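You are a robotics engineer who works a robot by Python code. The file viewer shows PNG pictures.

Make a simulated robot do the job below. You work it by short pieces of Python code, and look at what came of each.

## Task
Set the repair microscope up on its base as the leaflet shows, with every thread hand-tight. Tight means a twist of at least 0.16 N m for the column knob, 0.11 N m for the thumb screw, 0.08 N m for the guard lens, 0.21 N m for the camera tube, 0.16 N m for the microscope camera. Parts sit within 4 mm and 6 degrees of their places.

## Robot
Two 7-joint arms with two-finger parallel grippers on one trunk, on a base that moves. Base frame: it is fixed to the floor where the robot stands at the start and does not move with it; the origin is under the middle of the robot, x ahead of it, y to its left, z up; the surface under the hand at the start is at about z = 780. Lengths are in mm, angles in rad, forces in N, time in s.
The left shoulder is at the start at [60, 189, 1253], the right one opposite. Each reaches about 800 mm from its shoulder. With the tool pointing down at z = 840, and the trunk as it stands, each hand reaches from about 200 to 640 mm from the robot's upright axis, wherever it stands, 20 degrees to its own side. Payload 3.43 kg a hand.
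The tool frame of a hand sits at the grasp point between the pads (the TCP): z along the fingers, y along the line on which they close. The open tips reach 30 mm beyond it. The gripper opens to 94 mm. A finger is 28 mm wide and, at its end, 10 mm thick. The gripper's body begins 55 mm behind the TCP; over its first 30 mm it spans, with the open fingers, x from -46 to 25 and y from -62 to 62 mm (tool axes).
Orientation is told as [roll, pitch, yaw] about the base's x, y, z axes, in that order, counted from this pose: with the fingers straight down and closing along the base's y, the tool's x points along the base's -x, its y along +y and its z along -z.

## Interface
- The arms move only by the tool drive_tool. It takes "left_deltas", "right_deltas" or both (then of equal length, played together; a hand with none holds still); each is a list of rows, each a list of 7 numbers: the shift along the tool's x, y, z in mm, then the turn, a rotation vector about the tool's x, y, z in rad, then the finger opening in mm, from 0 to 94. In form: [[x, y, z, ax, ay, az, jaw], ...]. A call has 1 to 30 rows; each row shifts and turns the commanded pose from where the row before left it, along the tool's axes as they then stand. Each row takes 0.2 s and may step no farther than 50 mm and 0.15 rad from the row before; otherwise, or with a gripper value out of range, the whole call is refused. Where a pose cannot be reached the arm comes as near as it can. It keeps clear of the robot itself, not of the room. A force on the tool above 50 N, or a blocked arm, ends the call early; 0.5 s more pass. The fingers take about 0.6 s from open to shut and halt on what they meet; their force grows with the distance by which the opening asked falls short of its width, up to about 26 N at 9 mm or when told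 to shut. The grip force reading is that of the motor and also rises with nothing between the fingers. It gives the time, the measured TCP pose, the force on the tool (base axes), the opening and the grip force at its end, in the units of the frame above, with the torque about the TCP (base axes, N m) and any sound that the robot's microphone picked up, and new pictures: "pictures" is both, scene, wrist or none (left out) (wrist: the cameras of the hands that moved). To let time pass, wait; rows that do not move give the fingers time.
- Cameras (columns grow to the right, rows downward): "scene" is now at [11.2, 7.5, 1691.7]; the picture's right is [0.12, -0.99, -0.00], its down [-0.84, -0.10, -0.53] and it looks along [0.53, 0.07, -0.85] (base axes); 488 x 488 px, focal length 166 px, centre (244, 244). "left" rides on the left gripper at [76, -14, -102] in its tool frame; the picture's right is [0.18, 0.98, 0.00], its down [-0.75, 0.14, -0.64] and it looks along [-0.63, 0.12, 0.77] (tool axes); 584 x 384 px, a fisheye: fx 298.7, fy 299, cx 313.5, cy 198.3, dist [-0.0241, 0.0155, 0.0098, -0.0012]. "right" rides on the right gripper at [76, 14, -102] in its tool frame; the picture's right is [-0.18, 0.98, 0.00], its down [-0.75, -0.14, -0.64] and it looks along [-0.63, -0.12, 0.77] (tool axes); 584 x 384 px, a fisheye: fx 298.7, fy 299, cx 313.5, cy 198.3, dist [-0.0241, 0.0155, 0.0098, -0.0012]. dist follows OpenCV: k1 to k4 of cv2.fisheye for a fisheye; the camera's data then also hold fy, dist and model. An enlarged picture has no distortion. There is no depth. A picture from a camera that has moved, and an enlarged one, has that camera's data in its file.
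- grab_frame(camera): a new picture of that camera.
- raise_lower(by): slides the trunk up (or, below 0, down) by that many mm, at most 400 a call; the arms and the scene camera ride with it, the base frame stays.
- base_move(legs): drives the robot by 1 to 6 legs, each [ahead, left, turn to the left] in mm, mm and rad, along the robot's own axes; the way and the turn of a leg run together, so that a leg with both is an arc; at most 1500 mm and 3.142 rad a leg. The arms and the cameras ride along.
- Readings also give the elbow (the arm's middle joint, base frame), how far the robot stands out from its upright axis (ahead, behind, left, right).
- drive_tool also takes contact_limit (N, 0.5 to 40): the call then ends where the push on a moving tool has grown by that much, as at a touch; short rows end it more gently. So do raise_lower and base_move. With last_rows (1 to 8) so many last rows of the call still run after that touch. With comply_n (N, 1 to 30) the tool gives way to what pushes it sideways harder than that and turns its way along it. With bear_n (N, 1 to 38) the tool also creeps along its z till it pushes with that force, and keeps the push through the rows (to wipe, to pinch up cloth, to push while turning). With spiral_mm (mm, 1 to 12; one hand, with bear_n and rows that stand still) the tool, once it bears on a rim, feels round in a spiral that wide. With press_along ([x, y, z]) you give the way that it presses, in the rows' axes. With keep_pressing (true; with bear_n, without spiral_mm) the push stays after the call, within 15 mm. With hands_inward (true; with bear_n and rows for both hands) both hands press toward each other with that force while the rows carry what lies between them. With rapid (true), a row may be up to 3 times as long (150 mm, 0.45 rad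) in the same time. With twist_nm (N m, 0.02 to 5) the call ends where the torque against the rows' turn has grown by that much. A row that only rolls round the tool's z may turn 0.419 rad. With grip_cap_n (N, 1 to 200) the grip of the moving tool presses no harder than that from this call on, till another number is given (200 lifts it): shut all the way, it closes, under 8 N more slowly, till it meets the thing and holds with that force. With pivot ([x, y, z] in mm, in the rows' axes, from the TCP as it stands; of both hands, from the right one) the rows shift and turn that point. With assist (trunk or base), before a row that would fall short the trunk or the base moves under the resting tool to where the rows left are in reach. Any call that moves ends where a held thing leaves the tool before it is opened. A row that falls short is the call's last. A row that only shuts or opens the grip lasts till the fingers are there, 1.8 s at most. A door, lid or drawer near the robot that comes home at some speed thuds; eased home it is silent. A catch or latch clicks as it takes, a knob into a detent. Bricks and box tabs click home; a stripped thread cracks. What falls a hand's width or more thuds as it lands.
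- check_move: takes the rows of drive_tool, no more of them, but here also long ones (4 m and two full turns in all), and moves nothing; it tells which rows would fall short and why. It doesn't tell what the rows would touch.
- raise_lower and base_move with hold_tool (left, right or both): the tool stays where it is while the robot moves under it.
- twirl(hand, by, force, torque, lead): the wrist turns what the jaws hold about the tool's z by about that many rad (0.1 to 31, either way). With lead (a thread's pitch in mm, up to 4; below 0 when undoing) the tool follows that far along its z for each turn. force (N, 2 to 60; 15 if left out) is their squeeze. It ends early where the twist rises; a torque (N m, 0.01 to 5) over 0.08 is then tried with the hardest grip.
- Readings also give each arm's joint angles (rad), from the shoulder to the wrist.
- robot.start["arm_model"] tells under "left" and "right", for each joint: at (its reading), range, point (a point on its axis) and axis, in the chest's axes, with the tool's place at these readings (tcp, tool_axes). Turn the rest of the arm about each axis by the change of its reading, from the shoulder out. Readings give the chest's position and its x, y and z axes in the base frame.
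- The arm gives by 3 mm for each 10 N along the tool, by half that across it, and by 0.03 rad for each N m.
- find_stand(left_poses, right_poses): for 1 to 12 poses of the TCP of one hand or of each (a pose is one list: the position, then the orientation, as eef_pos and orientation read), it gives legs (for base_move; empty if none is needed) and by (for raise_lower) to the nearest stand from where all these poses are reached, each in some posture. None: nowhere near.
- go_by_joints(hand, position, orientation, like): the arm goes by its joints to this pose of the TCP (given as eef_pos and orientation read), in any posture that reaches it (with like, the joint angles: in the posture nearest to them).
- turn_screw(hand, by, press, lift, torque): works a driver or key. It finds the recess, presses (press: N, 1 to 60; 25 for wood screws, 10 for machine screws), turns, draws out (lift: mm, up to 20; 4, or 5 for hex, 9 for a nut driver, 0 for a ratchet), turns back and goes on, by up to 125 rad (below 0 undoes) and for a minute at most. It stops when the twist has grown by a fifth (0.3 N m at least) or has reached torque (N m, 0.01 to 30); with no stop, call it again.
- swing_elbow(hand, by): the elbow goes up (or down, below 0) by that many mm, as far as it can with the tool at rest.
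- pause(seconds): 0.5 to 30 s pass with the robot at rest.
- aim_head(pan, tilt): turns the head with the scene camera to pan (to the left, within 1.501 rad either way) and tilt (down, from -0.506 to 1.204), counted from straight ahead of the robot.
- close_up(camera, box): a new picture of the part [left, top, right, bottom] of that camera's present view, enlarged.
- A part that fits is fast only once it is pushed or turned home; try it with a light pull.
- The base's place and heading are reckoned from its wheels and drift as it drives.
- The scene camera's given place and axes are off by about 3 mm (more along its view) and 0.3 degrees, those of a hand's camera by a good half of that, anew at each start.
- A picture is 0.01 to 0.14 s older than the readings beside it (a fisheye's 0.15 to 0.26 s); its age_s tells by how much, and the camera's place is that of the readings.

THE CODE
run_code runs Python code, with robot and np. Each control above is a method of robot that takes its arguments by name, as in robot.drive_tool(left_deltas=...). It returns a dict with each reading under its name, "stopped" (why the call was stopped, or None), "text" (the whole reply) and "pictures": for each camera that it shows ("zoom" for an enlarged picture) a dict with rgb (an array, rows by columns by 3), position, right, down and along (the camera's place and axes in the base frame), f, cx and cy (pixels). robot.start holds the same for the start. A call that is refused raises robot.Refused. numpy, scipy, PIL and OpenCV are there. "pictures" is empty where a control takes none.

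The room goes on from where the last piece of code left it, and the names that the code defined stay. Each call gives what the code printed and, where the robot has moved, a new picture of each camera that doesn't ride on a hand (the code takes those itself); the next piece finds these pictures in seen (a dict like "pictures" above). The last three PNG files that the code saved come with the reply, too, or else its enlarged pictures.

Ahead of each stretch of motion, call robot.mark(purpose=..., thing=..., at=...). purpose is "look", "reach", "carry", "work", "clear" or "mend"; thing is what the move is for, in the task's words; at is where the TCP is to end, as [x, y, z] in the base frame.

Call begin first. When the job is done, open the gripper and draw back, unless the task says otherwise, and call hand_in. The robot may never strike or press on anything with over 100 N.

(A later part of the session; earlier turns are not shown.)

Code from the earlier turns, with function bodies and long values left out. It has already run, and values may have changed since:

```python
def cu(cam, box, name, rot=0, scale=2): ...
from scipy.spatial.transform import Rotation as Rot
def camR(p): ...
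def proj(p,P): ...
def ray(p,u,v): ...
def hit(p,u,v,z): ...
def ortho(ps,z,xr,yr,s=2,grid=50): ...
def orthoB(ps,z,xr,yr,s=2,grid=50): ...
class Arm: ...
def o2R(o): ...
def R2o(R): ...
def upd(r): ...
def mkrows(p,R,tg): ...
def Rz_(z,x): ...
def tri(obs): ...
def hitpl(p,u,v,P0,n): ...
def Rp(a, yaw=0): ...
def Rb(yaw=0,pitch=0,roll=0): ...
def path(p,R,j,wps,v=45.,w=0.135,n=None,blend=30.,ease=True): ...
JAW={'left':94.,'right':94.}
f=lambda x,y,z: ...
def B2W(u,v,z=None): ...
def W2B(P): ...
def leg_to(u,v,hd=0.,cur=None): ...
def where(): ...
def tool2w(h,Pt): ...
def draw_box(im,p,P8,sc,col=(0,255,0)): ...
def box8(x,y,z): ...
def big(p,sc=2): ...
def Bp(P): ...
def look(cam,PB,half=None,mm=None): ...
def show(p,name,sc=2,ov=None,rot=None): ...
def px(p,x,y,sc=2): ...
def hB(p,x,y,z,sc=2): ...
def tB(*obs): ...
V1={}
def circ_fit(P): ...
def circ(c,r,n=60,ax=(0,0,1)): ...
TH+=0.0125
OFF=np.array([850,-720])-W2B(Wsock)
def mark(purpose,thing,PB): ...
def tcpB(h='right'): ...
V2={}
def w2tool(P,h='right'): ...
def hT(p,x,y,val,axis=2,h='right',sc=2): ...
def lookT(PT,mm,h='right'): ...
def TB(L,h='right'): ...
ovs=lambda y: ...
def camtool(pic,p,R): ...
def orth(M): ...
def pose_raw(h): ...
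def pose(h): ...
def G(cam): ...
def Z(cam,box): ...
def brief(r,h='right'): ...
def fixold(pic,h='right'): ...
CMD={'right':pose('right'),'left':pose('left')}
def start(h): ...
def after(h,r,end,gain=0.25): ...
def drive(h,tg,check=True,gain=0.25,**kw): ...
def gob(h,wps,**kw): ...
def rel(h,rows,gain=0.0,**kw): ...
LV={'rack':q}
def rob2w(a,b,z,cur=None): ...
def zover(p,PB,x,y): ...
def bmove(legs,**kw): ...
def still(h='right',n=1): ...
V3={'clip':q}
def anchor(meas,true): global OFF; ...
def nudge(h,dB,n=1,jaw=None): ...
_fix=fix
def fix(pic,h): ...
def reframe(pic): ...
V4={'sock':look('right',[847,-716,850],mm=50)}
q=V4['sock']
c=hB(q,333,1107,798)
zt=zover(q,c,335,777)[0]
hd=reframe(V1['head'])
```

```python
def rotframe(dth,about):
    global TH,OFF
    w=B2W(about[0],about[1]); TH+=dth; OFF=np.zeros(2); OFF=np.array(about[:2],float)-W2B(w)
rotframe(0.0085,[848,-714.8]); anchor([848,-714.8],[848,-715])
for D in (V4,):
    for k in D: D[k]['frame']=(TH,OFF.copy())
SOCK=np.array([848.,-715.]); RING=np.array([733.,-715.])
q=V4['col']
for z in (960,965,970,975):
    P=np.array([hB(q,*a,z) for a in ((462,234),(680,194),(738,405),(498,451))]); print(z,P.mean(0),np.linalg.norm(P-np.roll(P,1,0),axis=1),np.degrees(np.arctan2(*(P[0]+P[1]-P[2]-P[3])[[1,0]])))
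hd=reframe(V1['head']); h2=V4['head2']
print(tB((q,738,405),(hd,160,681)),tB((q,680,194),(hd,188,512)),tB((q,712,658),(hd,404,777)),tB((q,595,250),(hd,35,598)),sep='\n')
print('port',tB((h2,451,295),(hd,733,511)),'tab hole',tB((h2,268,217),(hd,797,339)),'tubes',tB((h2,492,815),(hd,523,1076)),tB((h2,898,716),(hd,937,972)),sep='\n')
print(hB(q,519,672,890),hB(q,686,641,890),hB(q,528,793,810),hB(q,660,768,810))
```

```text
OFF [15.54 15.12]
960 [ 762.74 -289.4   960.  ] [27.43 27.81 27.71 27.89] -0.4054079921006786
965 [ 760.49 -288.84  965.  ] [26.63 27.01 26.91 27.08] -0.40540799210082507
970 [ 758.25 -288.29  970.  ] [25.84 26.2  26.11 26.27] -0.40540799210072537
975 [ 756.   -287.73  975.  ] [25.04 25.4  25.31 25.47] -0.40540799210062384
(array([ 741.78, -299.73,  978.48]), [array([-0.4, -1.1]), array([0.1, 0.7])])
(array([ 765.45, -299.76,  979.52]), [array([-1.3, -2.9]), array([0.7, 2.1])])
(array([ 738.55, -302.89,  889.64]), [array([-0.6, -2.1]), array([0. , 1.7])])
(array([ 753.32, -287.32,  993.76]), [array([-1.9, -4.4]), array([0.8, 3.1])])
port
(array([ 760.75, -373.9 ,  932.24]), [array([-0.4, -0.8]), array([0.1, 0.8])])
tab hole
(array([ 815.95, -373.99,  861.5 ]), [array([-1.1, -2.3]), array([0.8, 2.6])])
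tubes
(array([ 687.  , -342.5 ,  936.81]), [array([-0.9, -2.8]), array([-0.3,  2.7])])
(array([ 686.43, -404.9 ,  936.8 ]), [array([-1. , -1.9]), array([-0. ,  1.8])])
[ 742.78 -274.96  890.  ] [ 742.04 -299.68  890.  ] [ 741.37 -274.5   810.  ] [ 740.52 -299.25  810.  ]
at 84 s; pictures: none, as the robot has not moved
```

```python
r=gob('right',[([753.6,-287.4,1010],Rb(),38),([753.6,-287.4,955],Rb(),36)],n=6,blend=8)
q=lookT([10,0,-5],45); show(q,'a.png',ov=[TB([[12,12,-24],[12,-12,-24],[12,-12,65],[12,12,65],[12,12,-24]])]); print(tcpB())
```

```text
t=87.3 right B=[ 755.89 -286.89  953.1 ] eul=[-0.29 -0.34 -0.25] F=[-0.01 -0.32 -0.3 ] T=[-0.02 -0.02  0.01] w=35.7 g=0.1 q=[-0.23  0.46  1.18  1.59  0.03 -0.09  0.2 ] chest=1333.1 stopped=None
[ 754.8  -287.25  952.73]
at 87 s; pictures: scene, a.png
```

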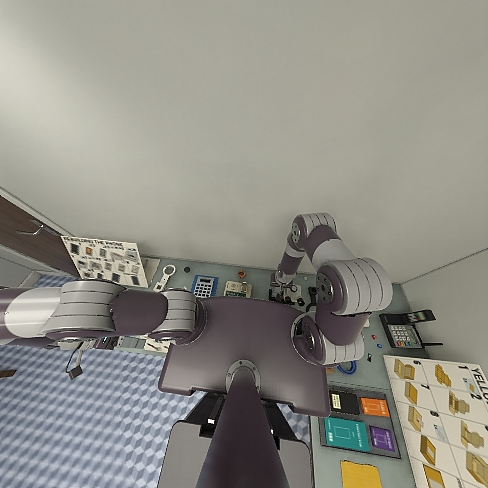

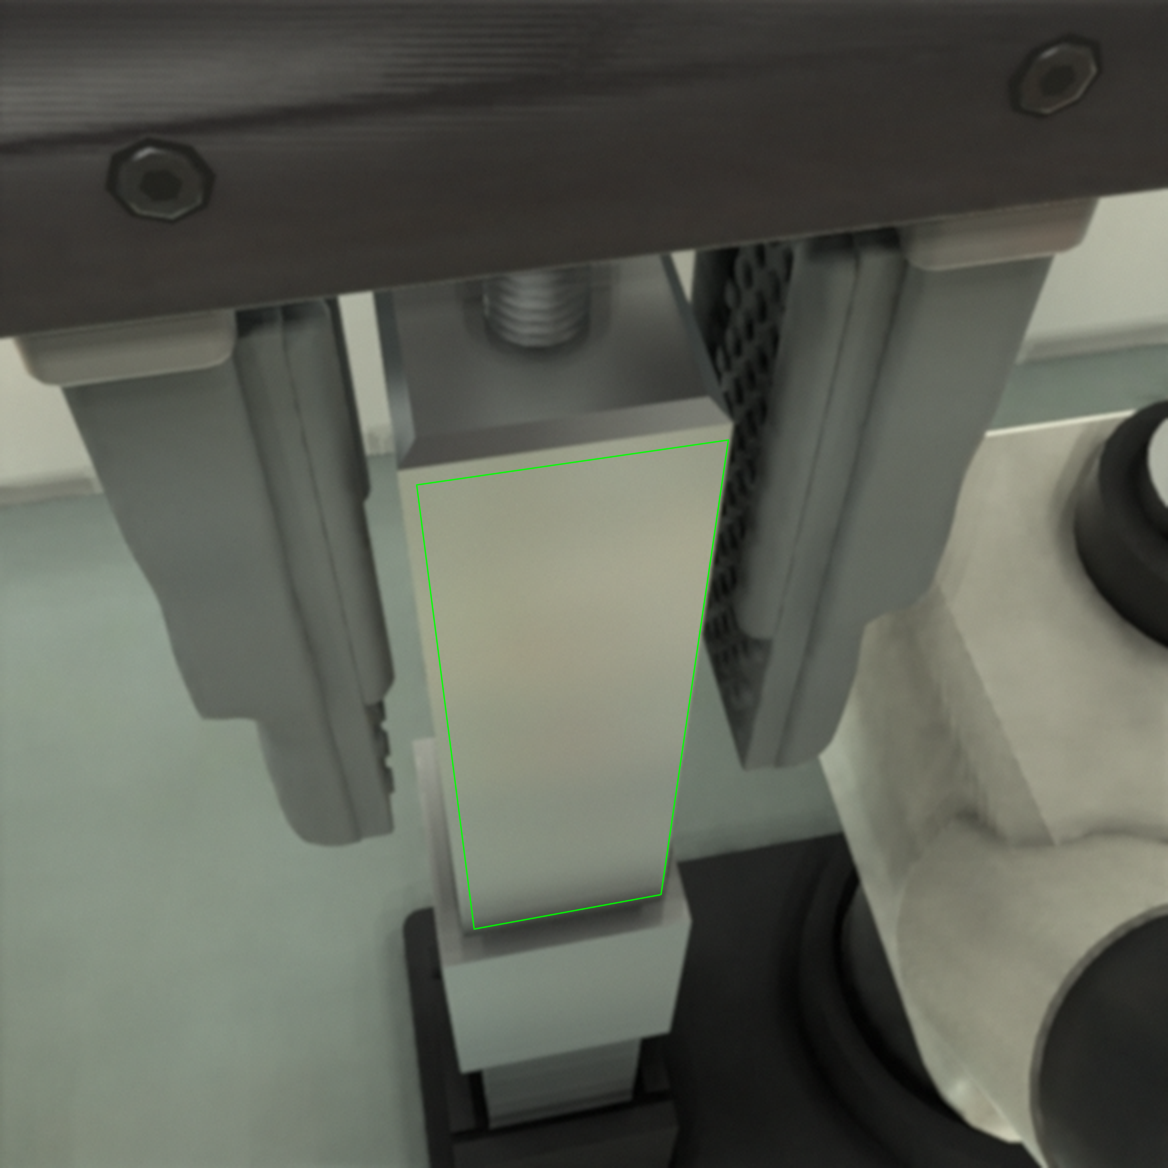

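```python
r=rel('right',[[0,0.4,0,0,0,0,28],[0,0,0,0,0,0,0]])
mark('carry','column',[848,-715,968])
r=rel('right',nudge('right',[0,0,4])+nudge('right',[0,0,16],2)+nudge('right',[0,0,22],2)+[[0,0,0,0,0,0,0]]*2,contact_limit=20)
q=lookT([10,0,90],70); show(q,'a.png'); print(tcpB())
```

```text
t=88.5 right B=[ 755.04 -286.58  953.7 ] eul=[-0.17 -0.34 -0.25] F=[0.25 1.29 0.7 ] T=[ 0.29 -0.01 -0.04] w=28.0 g=25.4 q=[-0.24  0.46  1.18  1.59  0.03 -0.09  0.21] chest=1333.1 stopped=None
t=90.8 right B=[ 754.2  -287.77  994.9 ] eul=[-0.34 -0.34 -0.25] F=[ 0.34 -0.23 -4.2 ] T=[ 0.01 -0.    0.01] w=28.0 g=25.5 q=[-0.24  0.38  1.04  1.78  0.06 -0.07  0.17] chest=1335.3 stopped=None
    left_mean force : [-0.15, -0.13, 0.17]
    right_mean force : [0.27, 0.23, -3.58]
[ 754.17 -287.82  995.12]
at 91 s; pictures: scene, a.png
```

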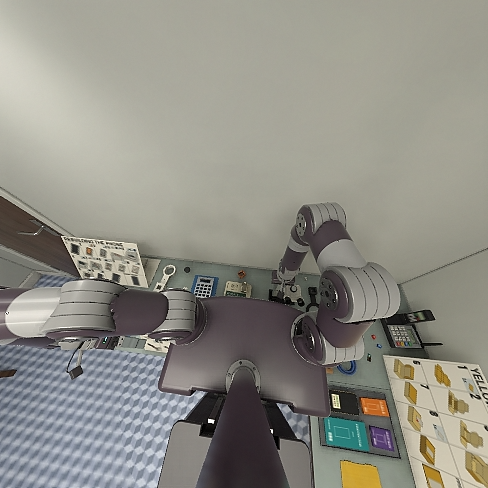

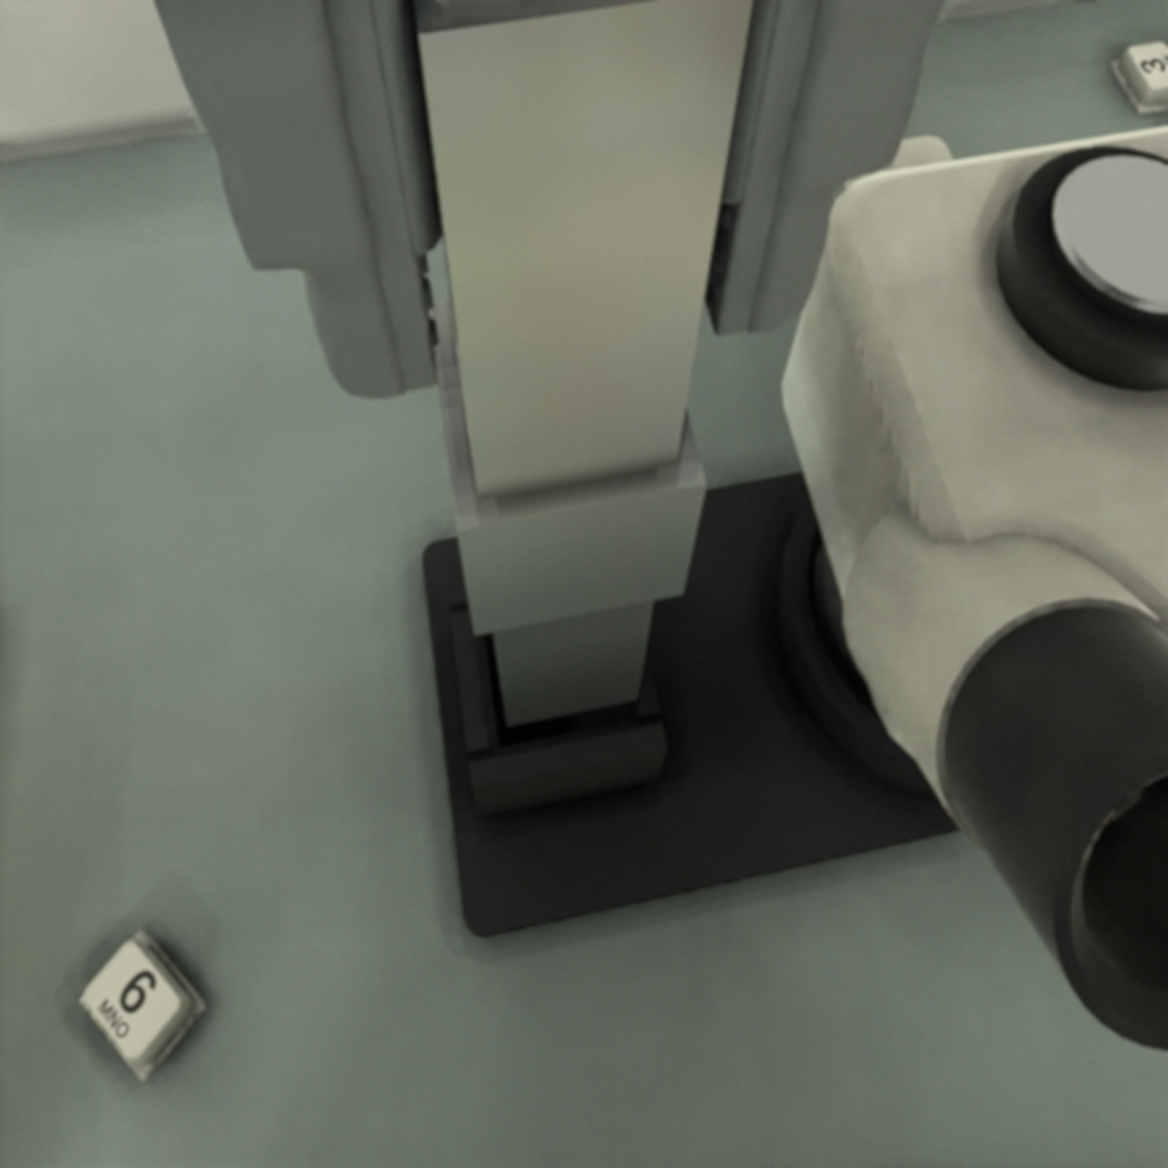

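```python
for z in (165,168.5,172): print(z,hT(q,507,726,z),hT(q,637,701,z))
for z in (63,66): print(z,hT(q,479,497,z),hT(q,680,459,z),hT(q,459,530,z),hT(q,706,487,z))
for z in (100,105,110): print(z,hT(q,476,635,z),hT(q,684,595,z))
r=gob('right',[([754,-287.5,1030],Rb(),0),([842,-300,1050],Rb(),0),([845,-600,1052],Rb(),0),([848,-715,1052],Rb(),0),([848,-715,1043],Rb(),0)],blend=35,v=36)
q=look('right',[838,-715,865],mm=40); sq=lambda c,a,z,b=None:[[c[0]+i*a,c[1]+j*(b or a),z] for i,j in ((1,1),(1,-1),(-1,-1),(-1,1),(1,1))]
show(q,'a.png',ov=[sq(SOCK,23,860),sq(SOCK,12.2,858.5)]); print(tcpB())
```

```text
165 [ 16.98  12.86 165.  ] [ 17.25 -10.78 165.  ]
168.5 [ 16.21  12.86 168.5 ] [ 16.49 -11.09 168.5 ]
172 [ 15.44  12.85 172.  ] [ 15.72 -11.41 172.  ]
63 [13.7  12.36 63.  ] [ 13.59 -12.9   63.  ] [17.2  15.29 63.  ] [ 17.59 -15.2   63.  ]
66 [12.57 12.34 66.  ] [ 12.47 -13.37  66.  ] [16.14 15.33 66.  ] [ 16.54 -15.72  66.  ]
100 [ 19.01  15.39 100.  ] [ 19.14 -14.58 100.  ]
105 [ 17.61  15.44 105.  ] [ 17.74 -15.26 105.  ]
110 [ 16.22  15.5  110.  ] [ 16.35 -15.94 110.  ]
t=95.4 right B=[ 848.59 -714.68 1043.4 ] eul=[-0.06 -0.11  0.15] F=[ 0.92 -0.11 -4.5 ] T=[ 0.02 -0.02 -0.02] w=28.0 g=25.2 q=[ 0.85  0.96  0.4   1.07  0.    0.7  -0.85] chest=1343.9 stopped=None
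[ 847.95 -714.52 1044.33]
at 95 s; pictures: scene, a.png
```

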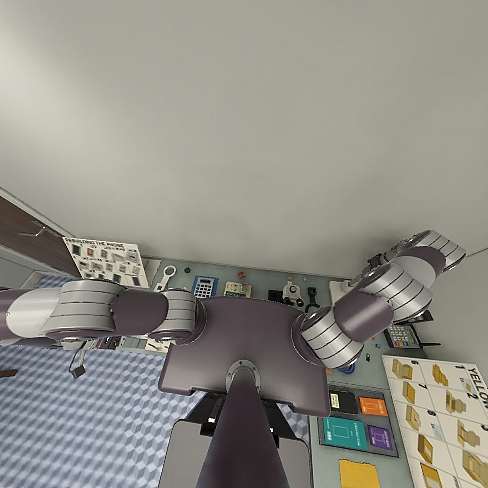

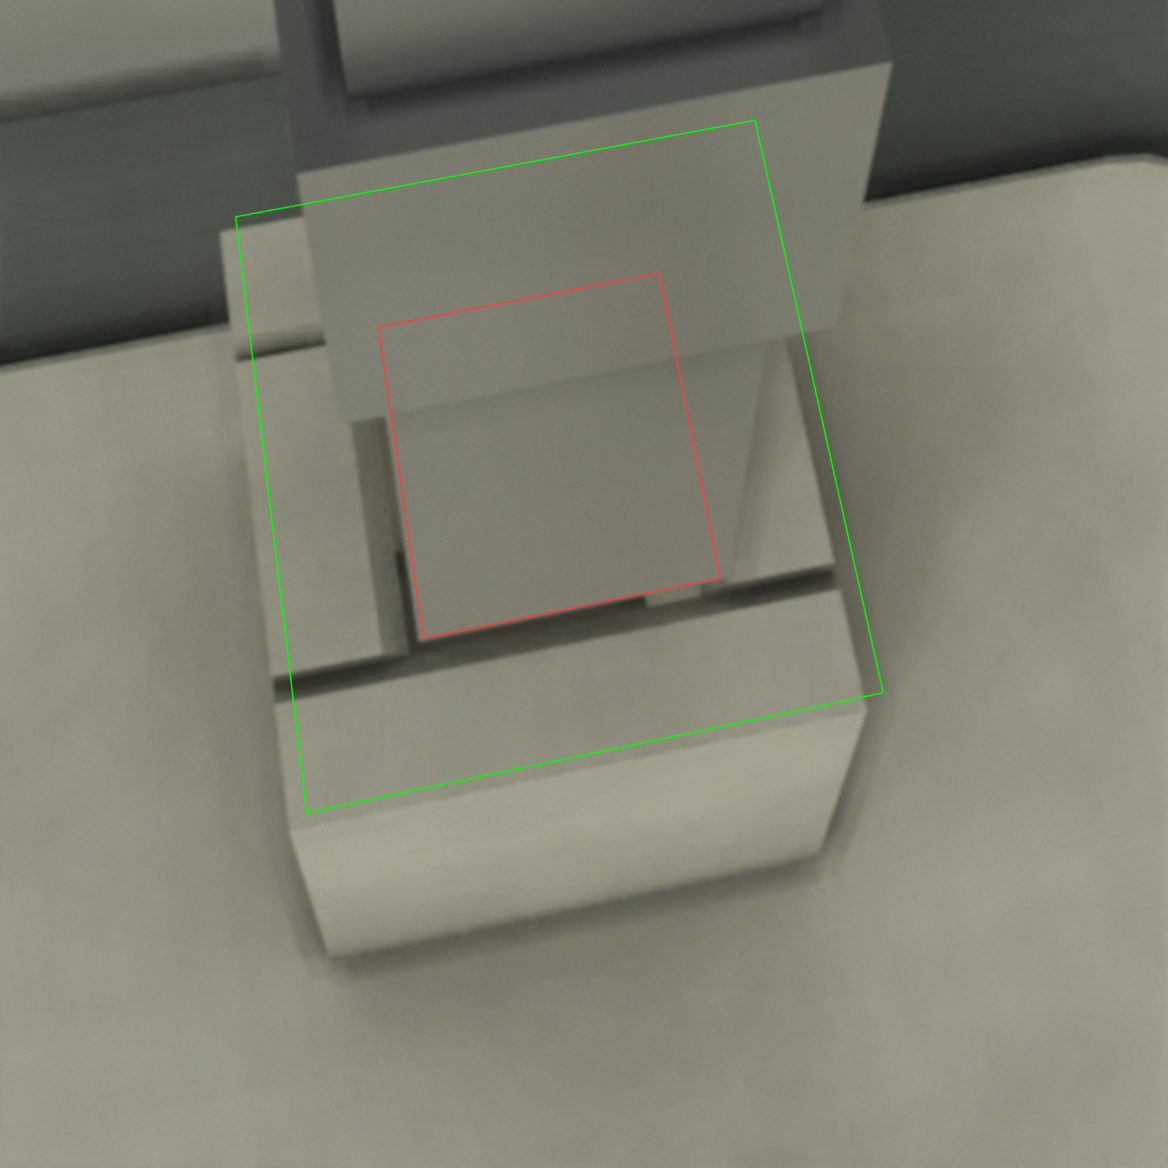

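```python
print('sock top',hB(q,291,830,860),hB(q,866,711,860),hB(q,220,233,860),'bot',hB(q,330,957,798),hB(q,821,855,798))
def fitface(p,a,b_,wd,h='right'):
    "height at which the edge a-b is wd long"
    from scipy.optimize import brentq
    z=brentq(lambda z:np.linalg.norm(hB(p,*a,z)-hB(p,*b_,z))-wd,700,p['position'][2]-20); return (hB(p,*a,z)+hB(p,*b_,z))/2, np.degrees(np.arctan2(*(hB(p,*a,z)-hB(p,*b_,z))[[0,1]]))
print('foot',fitface(q,(418,641),(731,579),24),'collar top',fitface(q,(298,174),(891,63),31),'collar bot',fitface(q,(343,423),(836,325),31),'sock',fitface(q,(291,830),(866,711),46),sep='\n')
q2=lookT([12,0,20],55); show(q2,'a.png')
```

```text
sock top [ 824.06 -690.65  860.  ] [ 823.99 -736.34  860.  ] [ 869.88 -690.51  860.  ] bot [ 824.47 -690.51  798.  ] [ 824.25 -736.82  798.  ]
foot
(array([ 831.41, -714.3 ,  877.64]), np.float64(0.23070191349365157))
collar top
(array([ 831.27, -714.82,  979.87]), np.float64(-0.13463448685271595))
collar bot
(array([ 831.44, -714.98,  935.91]), np.float64(-0.24580479392472382))
sock
(array([ 824.38, -713.58,  858.05]), np.float64(0.07986748656173814))
at 95 s; pictures: a.png
```

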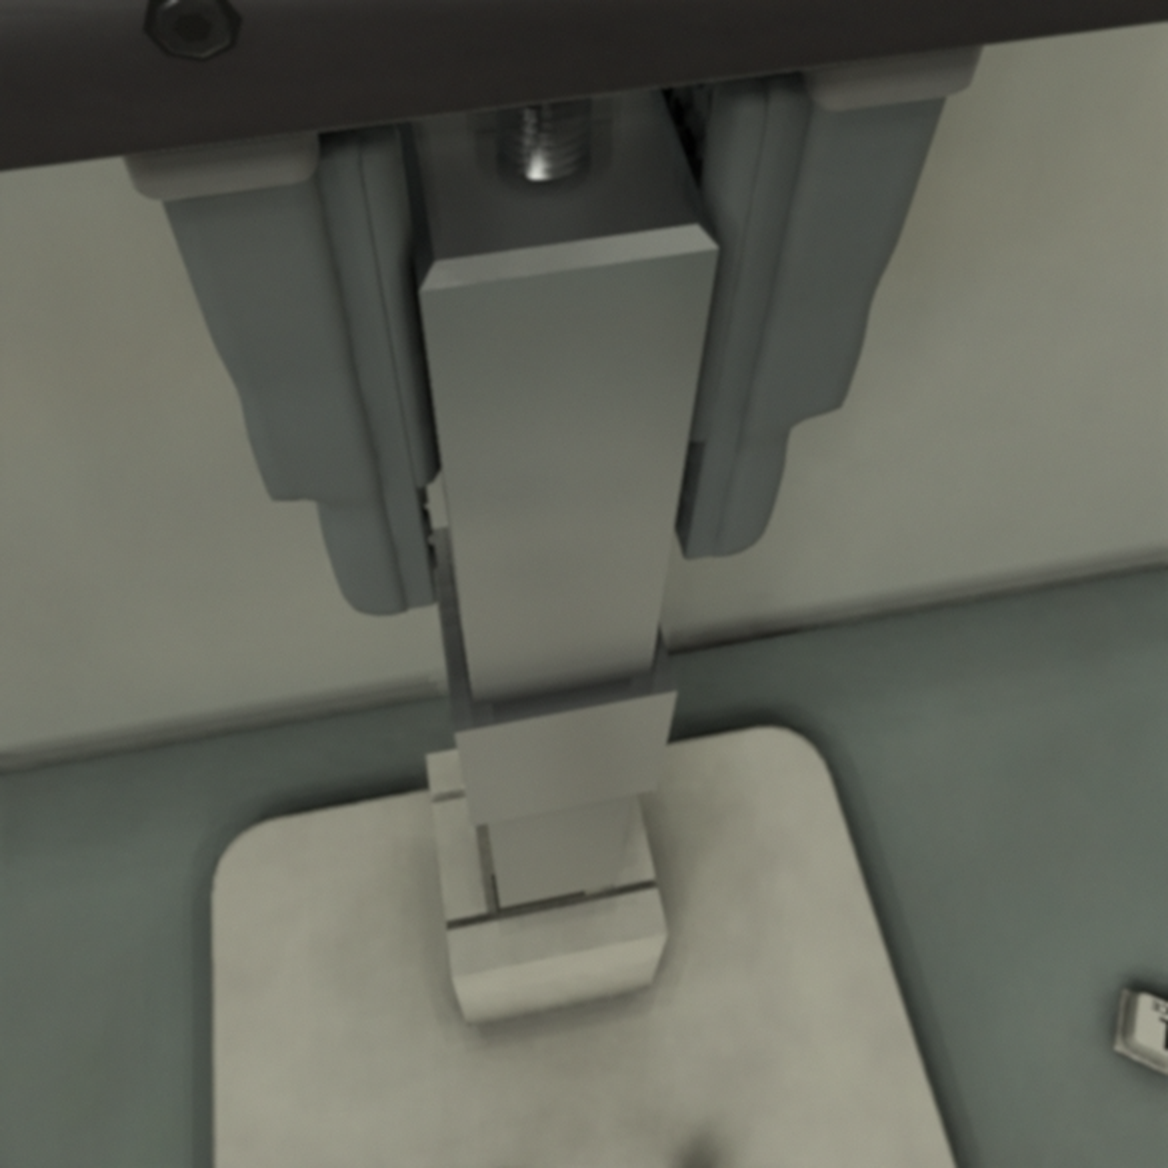

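```python
tp=fitface(q2,(420,290),(718,246),24.5); print(tp)
ft=np.array([844.3,-714.3,874.]); tc=tp[0]+[12.25,0,0]; ax=(tc-ft)/np.linalg.norm(tc-ft); print(tc,ax)
def align_rows(h,axis_now,axis_want,pt_now,pt_want,n=2):
    "rows that turn axis_now onto axis_want and bring pt_now to pt_want (bench coords, measured with the present pose)"
    Rz=Rot.from_euler('z',TH); a=Rz.apply(axis_now); b=Rz.apply(axis_want); a/=np.linalg.norm(a); b/=np.linalg.norm(b)
    c=np.cross(a,b); w=c/max(np.linalg.norm(c),1e-9)*np.arctan2(np.linalg.norm(c),a@b); D=Rot.from_rotvec(w); pm,Rm=pose(h)
    dp=Bp(pt_want)-(pm+D.apply(Bp(pt_now)-pm)); p,R=CMD[h]
    return mkrows(p,R,[(p+dp*k/n,Rot.from_rotvec(w*k/n).as_matrix()@R,JAW[h]) for k in range(1,n+1)])
rows=align_rows('right',ax,[0,0,1],ft,[847.0,-713.5,867],2); print(np.array(rows))
r=rel('right',rows+[[0,0,0,0,0,0,0]])
q=look('right',[838,-715,865],mm=40); show(q,'a.png',ov=[sq([847,-713.5],23,860),sq([847,-713.5],12.2,867)]); print(tcpB())
```

```text
(array([ 833.74, -714.56, 1072.02]), np.float64(-0.48185557657772216))
[ 845.99 -714.56 1072.02] [ 0.01 -0.    1.  ]
[[-0.62  0.51  3.49  0.   -0.    0.    0.  ]
 [-0.61  0.51  3.49  0.   -0.    0.    0.  ]]
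t=96.4 right B=[ 850.39 -715.   1035.3 ] eul=[-0.06 -0.63  0.09] F=[-0.22  0.29 -3.9 ] T=[ 0.02 -0.02  0.04] w=28.0 g=24.7 q=[ 0.85  0.98  0.4   1.06  0.01  0.69 -0.86] chest=1343.9 stopped=None
[ 850.16 -715.2  1035.18]
at 96 s; pictures: scene, a.png
```

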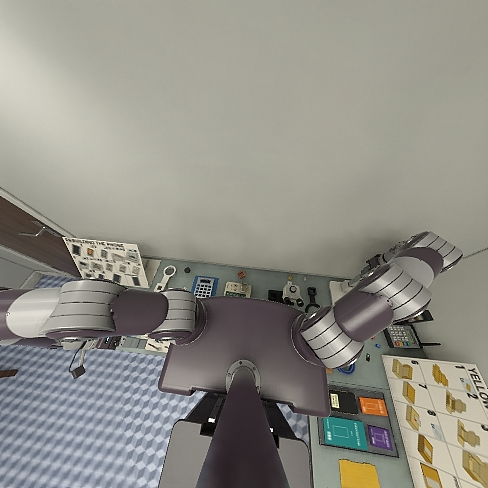

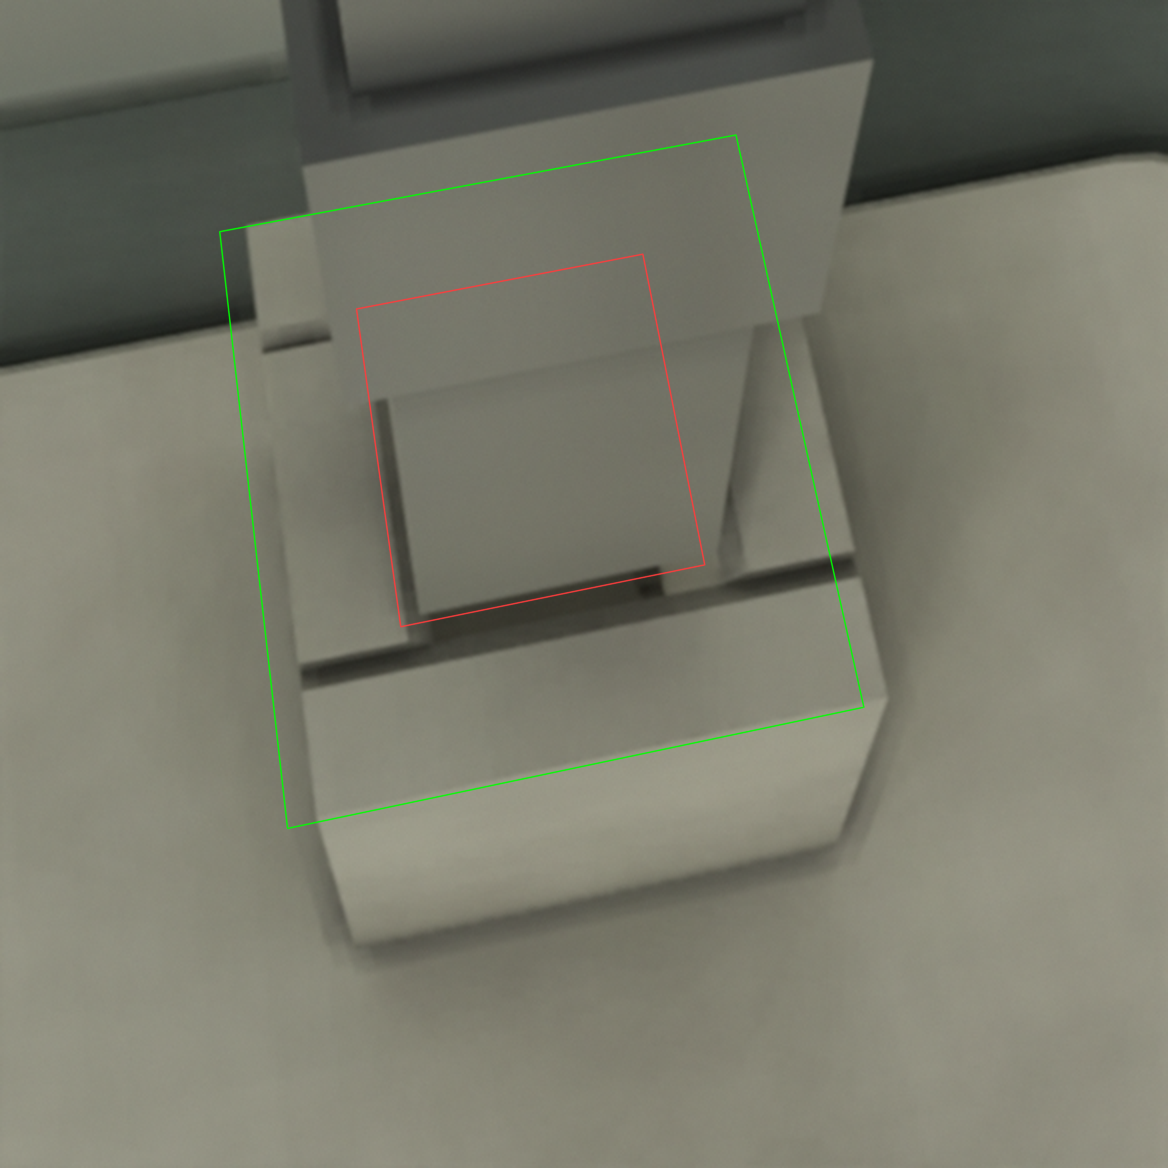

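```python
r=rel('right',nudge('right',[-0.5,-0.7,-2])+nudge('right',[0,0,-12],5)+nudge('right',[0,0,-60],15),contact_limit=10); print(tcpB())
q=look('right',[838,-715,875],mm=50); show(q,'a.png',ov=[sq([847,-715],23,860)])
```

```text
t=101.0 right B=[ 849.79 -714.89  962.4 ] eul=[ 0.   -0.29  0.03] F=[ 1.9   0.28 -1.2 ] T=[ 0.08 -0.08  0.07] w=28.0 g=25.7 q=[ 0.85  1.2   0.38  0.92  0.01  0.63 -0.86] chest=1343.9 stopped=None
[ 849.88 -715.36  962.09]
at 101 s; pictures: scene, a.png
```

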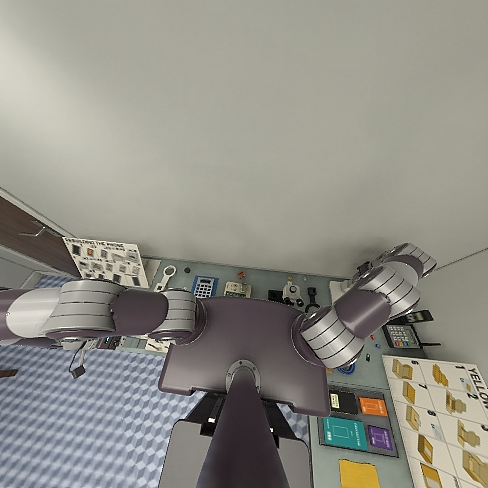

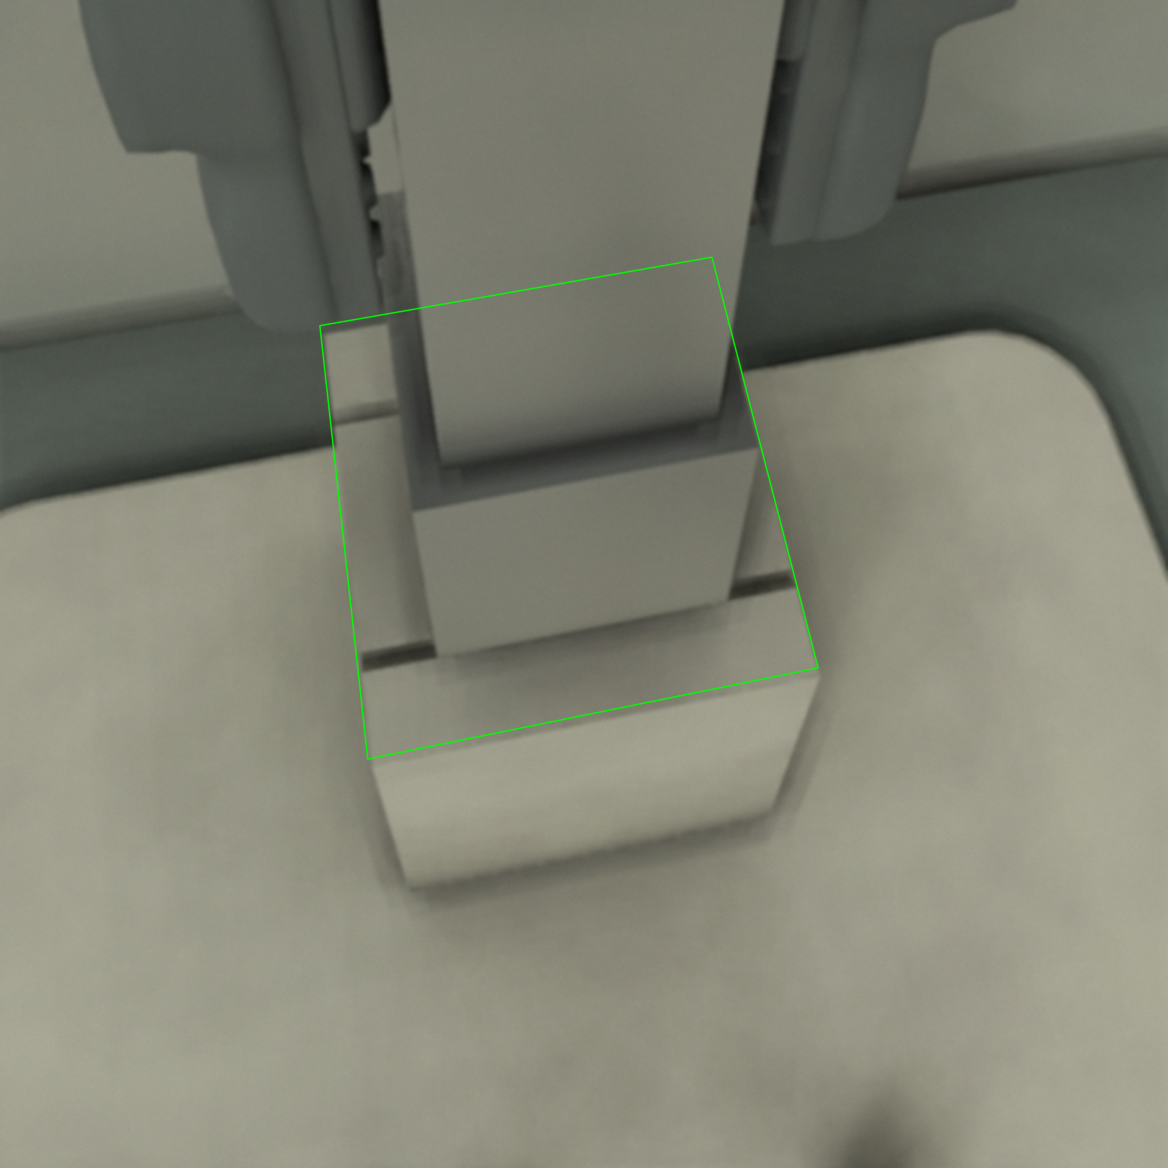

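```python
mark('work','column',[848,-715,961])
r=rel('right',nudge('right',[0,0,-12],6),contact_limit=15); print(tcpB())
q=look('right',[838,-715,875],mm=50); show(q,'a.png',ov=[sq([847,-715],23,860),sq([847,-715],15.5,860)])
```

```text
t=102.8 right B=[ 850.18 -714.39  958.6 ] eul=[ 0.06 -0.4   0.03] F=[ 2.15 -0.23 -1.4 ] T=[ 0.03 -0.05  0.01] w=28.0 g=25.1 q=[ 0.85  1.21  0.38  0.91  0.01  0.63 -0.86] chest=1343.8 stopped=stopped in row 6 (right hand): the force on the tool changed by as much as was asked; the commanded pose now lies on the row's line, as far along as the tool got
[ 850.26 -714.8   959.23]
at 103 s; pictures: scene, a.png
```

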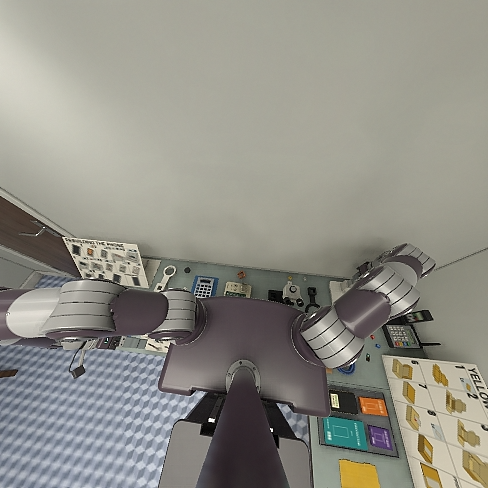

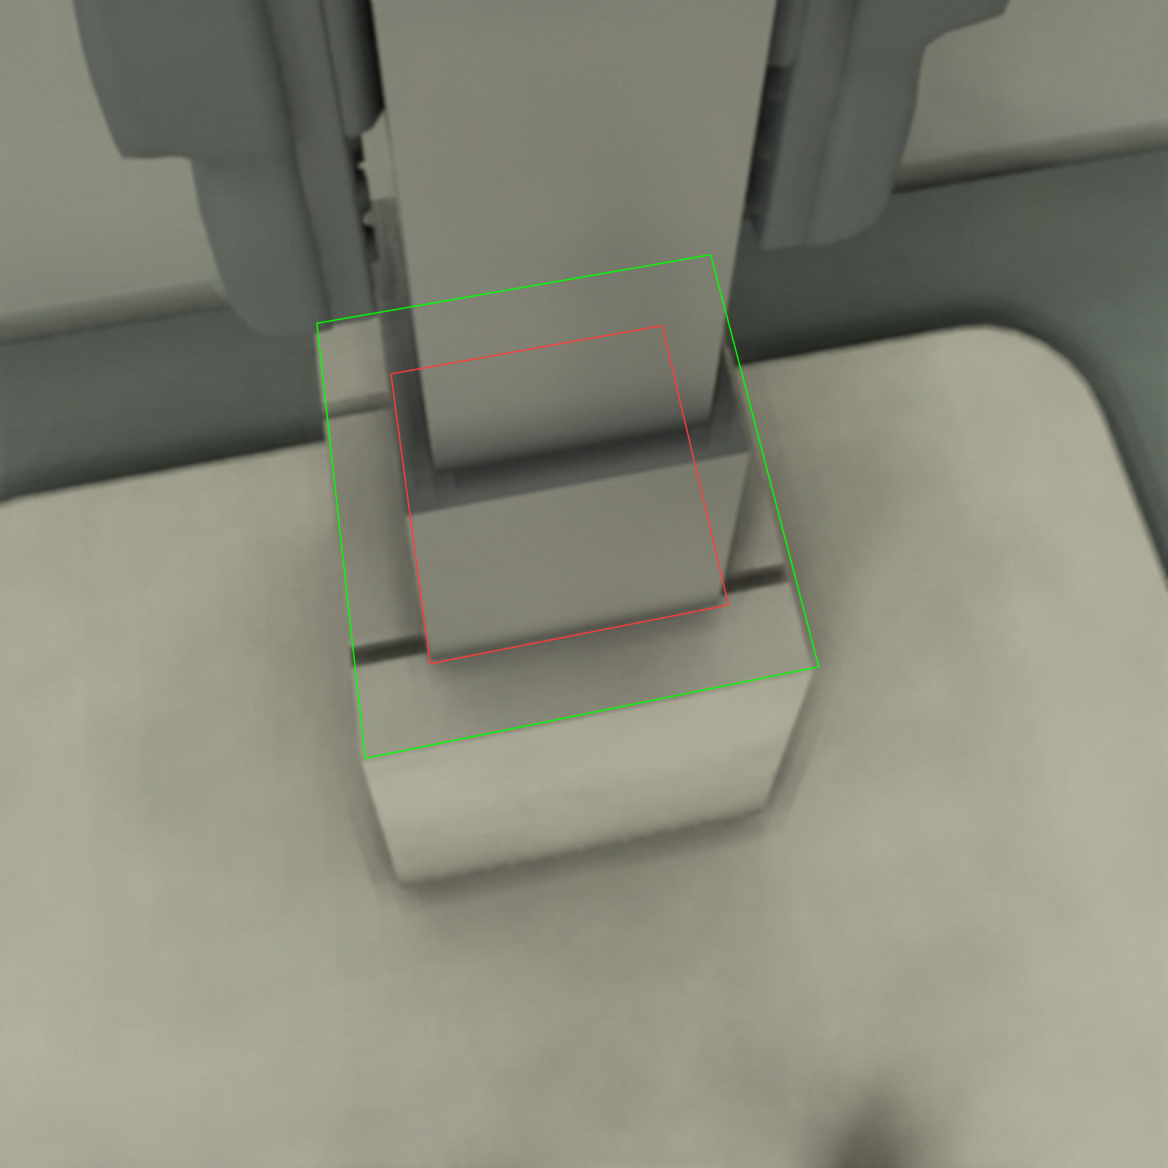

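```python
mark('clear','column',[845,-715,1050])
r=rel('right',[[0,0,0,0,0,0,44]])
r=gob('right',[([849,-715,1030],Rb(),50),([835,-705,1055],Rb(),56)])
V5={'col':look('right',[848,-715,940],mm=55)}; show(V5['col'],'a.png',ov=[sq(SOCK,23,860),sq(SOCK,12.25,986.7),sq(SOCK,15,899.5)])
V5['ring']=look('right',[760,-715,800],mm=70); show(V5['ring'],'b.png',ov=[circ([733,-715,800],35),circ([779.5,-737,815],5),circ([779.5,-693,815],5)])
h2=V4['head2']; b=reframe(V1['brk'])
for a,c in (((611,207),(392,218)),((722,180),(561,176)),((807,292),(622,354)),((688,324),(441,398))): print(tB((h2,*a),(b,*c)))
```

```text
t=103.4 right B=[ 851.13 -715.58  958.7 ] eul=[-0.17 -0.4   0.03] F=[-0.06  0.13  0.5 ] T=[ 0.03 -0.    0.01] w=44.3 g=0.1 q=[ 0.84  1.21  0.38  0.91  0.01  0.63 -0.86] chest=1343.9 stopped=None
    left_mean force : [0.17, 0.16, 0.16]
    right_mean force : [0.1, 0.5, -0.13]
t=104.8 right B=[ 834.88 -705.47 1054.2 ] eul=[-0.06 -0.17  0.03] F=[-0.04 -0.41  0.  ] T=[-0.02  0.01  0.02] w=56.0 g=0.0 q=[ 0.85  0.87  0.45  1.16  0.    0.66 -0.86] chest=1343.9 stopped=None
(array([ 825.67, -501.95,  805.66]), [array([-0.7, -1.2]), array([0.5, 1.7])])
(array([ 827.05, -541.28,  806.33]), [array([-0.8, -1.4]), array([0.7, 2. ])])
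(array([ 787.63, -543.12,  806.37]), [array([-1. , -1.6]), array([0.7, 2.4])])
(array([ 786.48, -503.31,  805.52]), [array([-0.4, -0.7]), array([0.2, 0.9])])
at 105 s; pictures: scene, a.png, b.png
```

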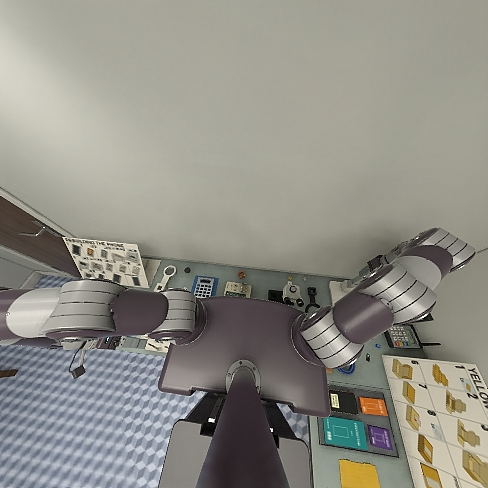

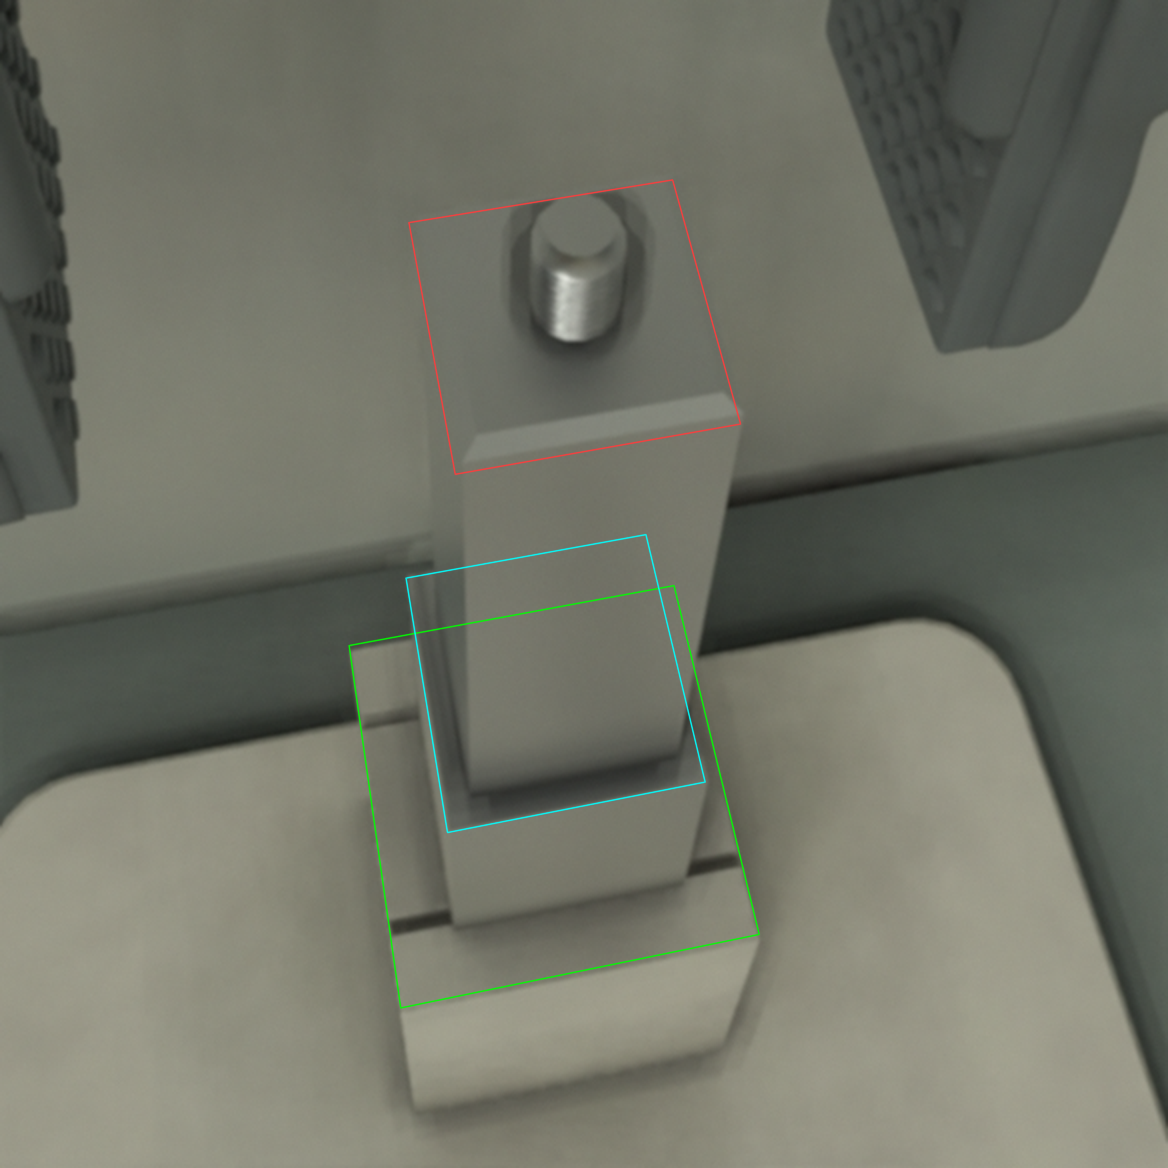

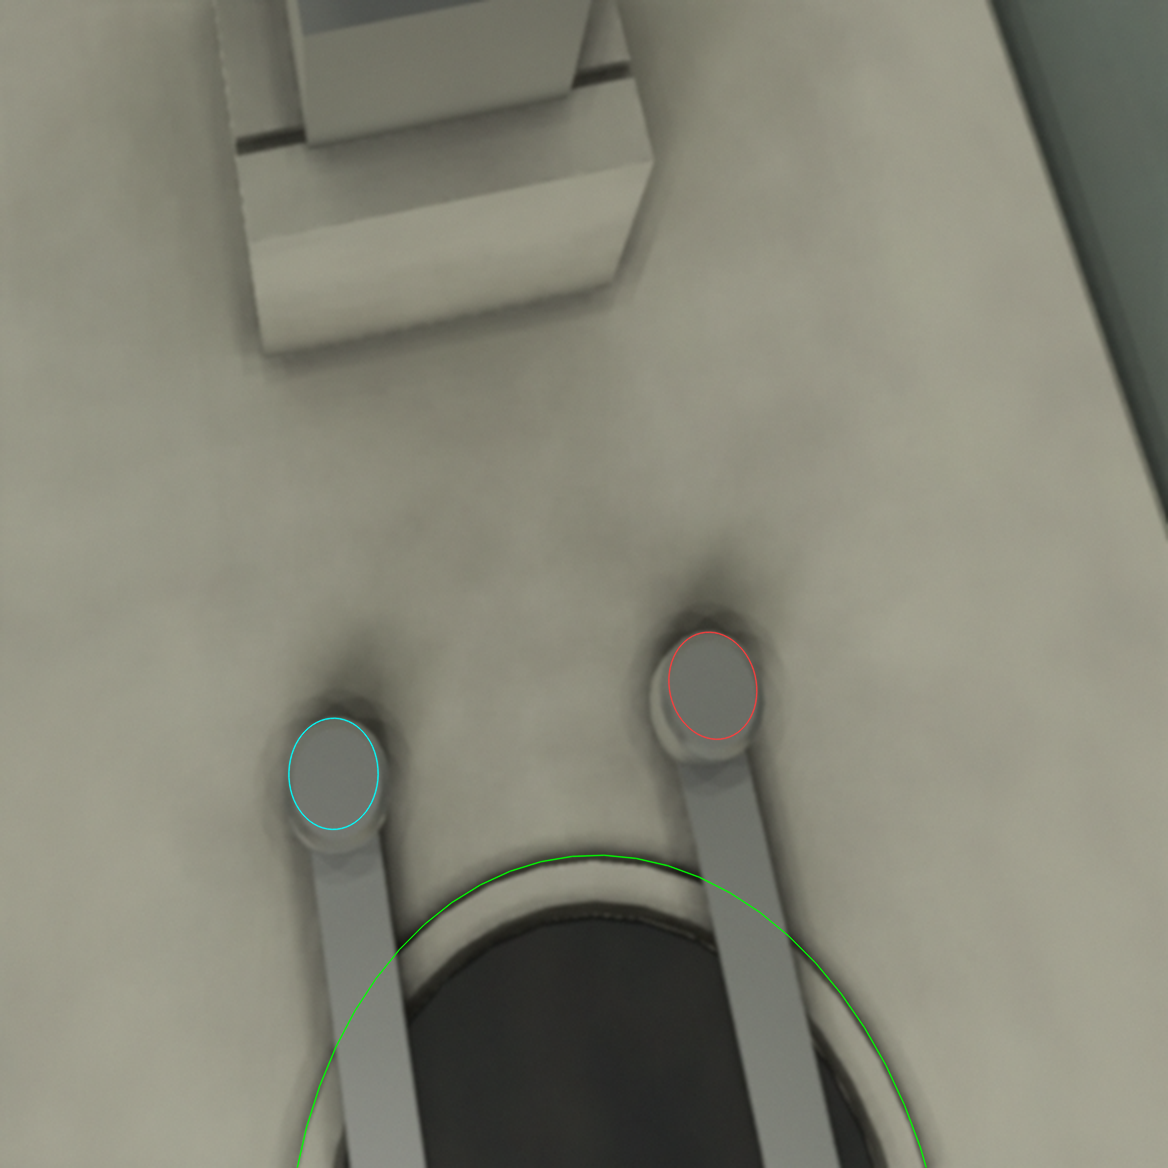

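```python
mark('reach','lamp bracket',[806.7,-522.4,828])
r=gob('right',[([815,-600,1045],Rb(),56),([806.7,-522.4,960],Rb(),56),([806.7,-522.4,862],Rb(),56)],blend=50)
q=look('right',[795,-522,800],mm=50); show(q,'a.png',ov=[sq([806.7,-522.4],20,806)]); V5['brk']=q
V5['brk2']=look('right',[705,-524,785],mm=65); show(V5['brk2'],'b.png'); print(tcpB())
```

```text
t=107.6 right B=[ 808.59 -520.91  859.9 ] eul=[-0.06 -0.06  0.03] F=[-0.04 -0.41 -0.5 ] T=[-0.03 -0.01 -0.01] w=56.0 g=0.1 q=[ 0.56  1.12  0.75  1.21  0.01  0.06 -0.57] chest=1344.3 stopped=None
[ 808.43 -521.11  860.53]
at 108 s; pictures: scene, a.png, b.png
```

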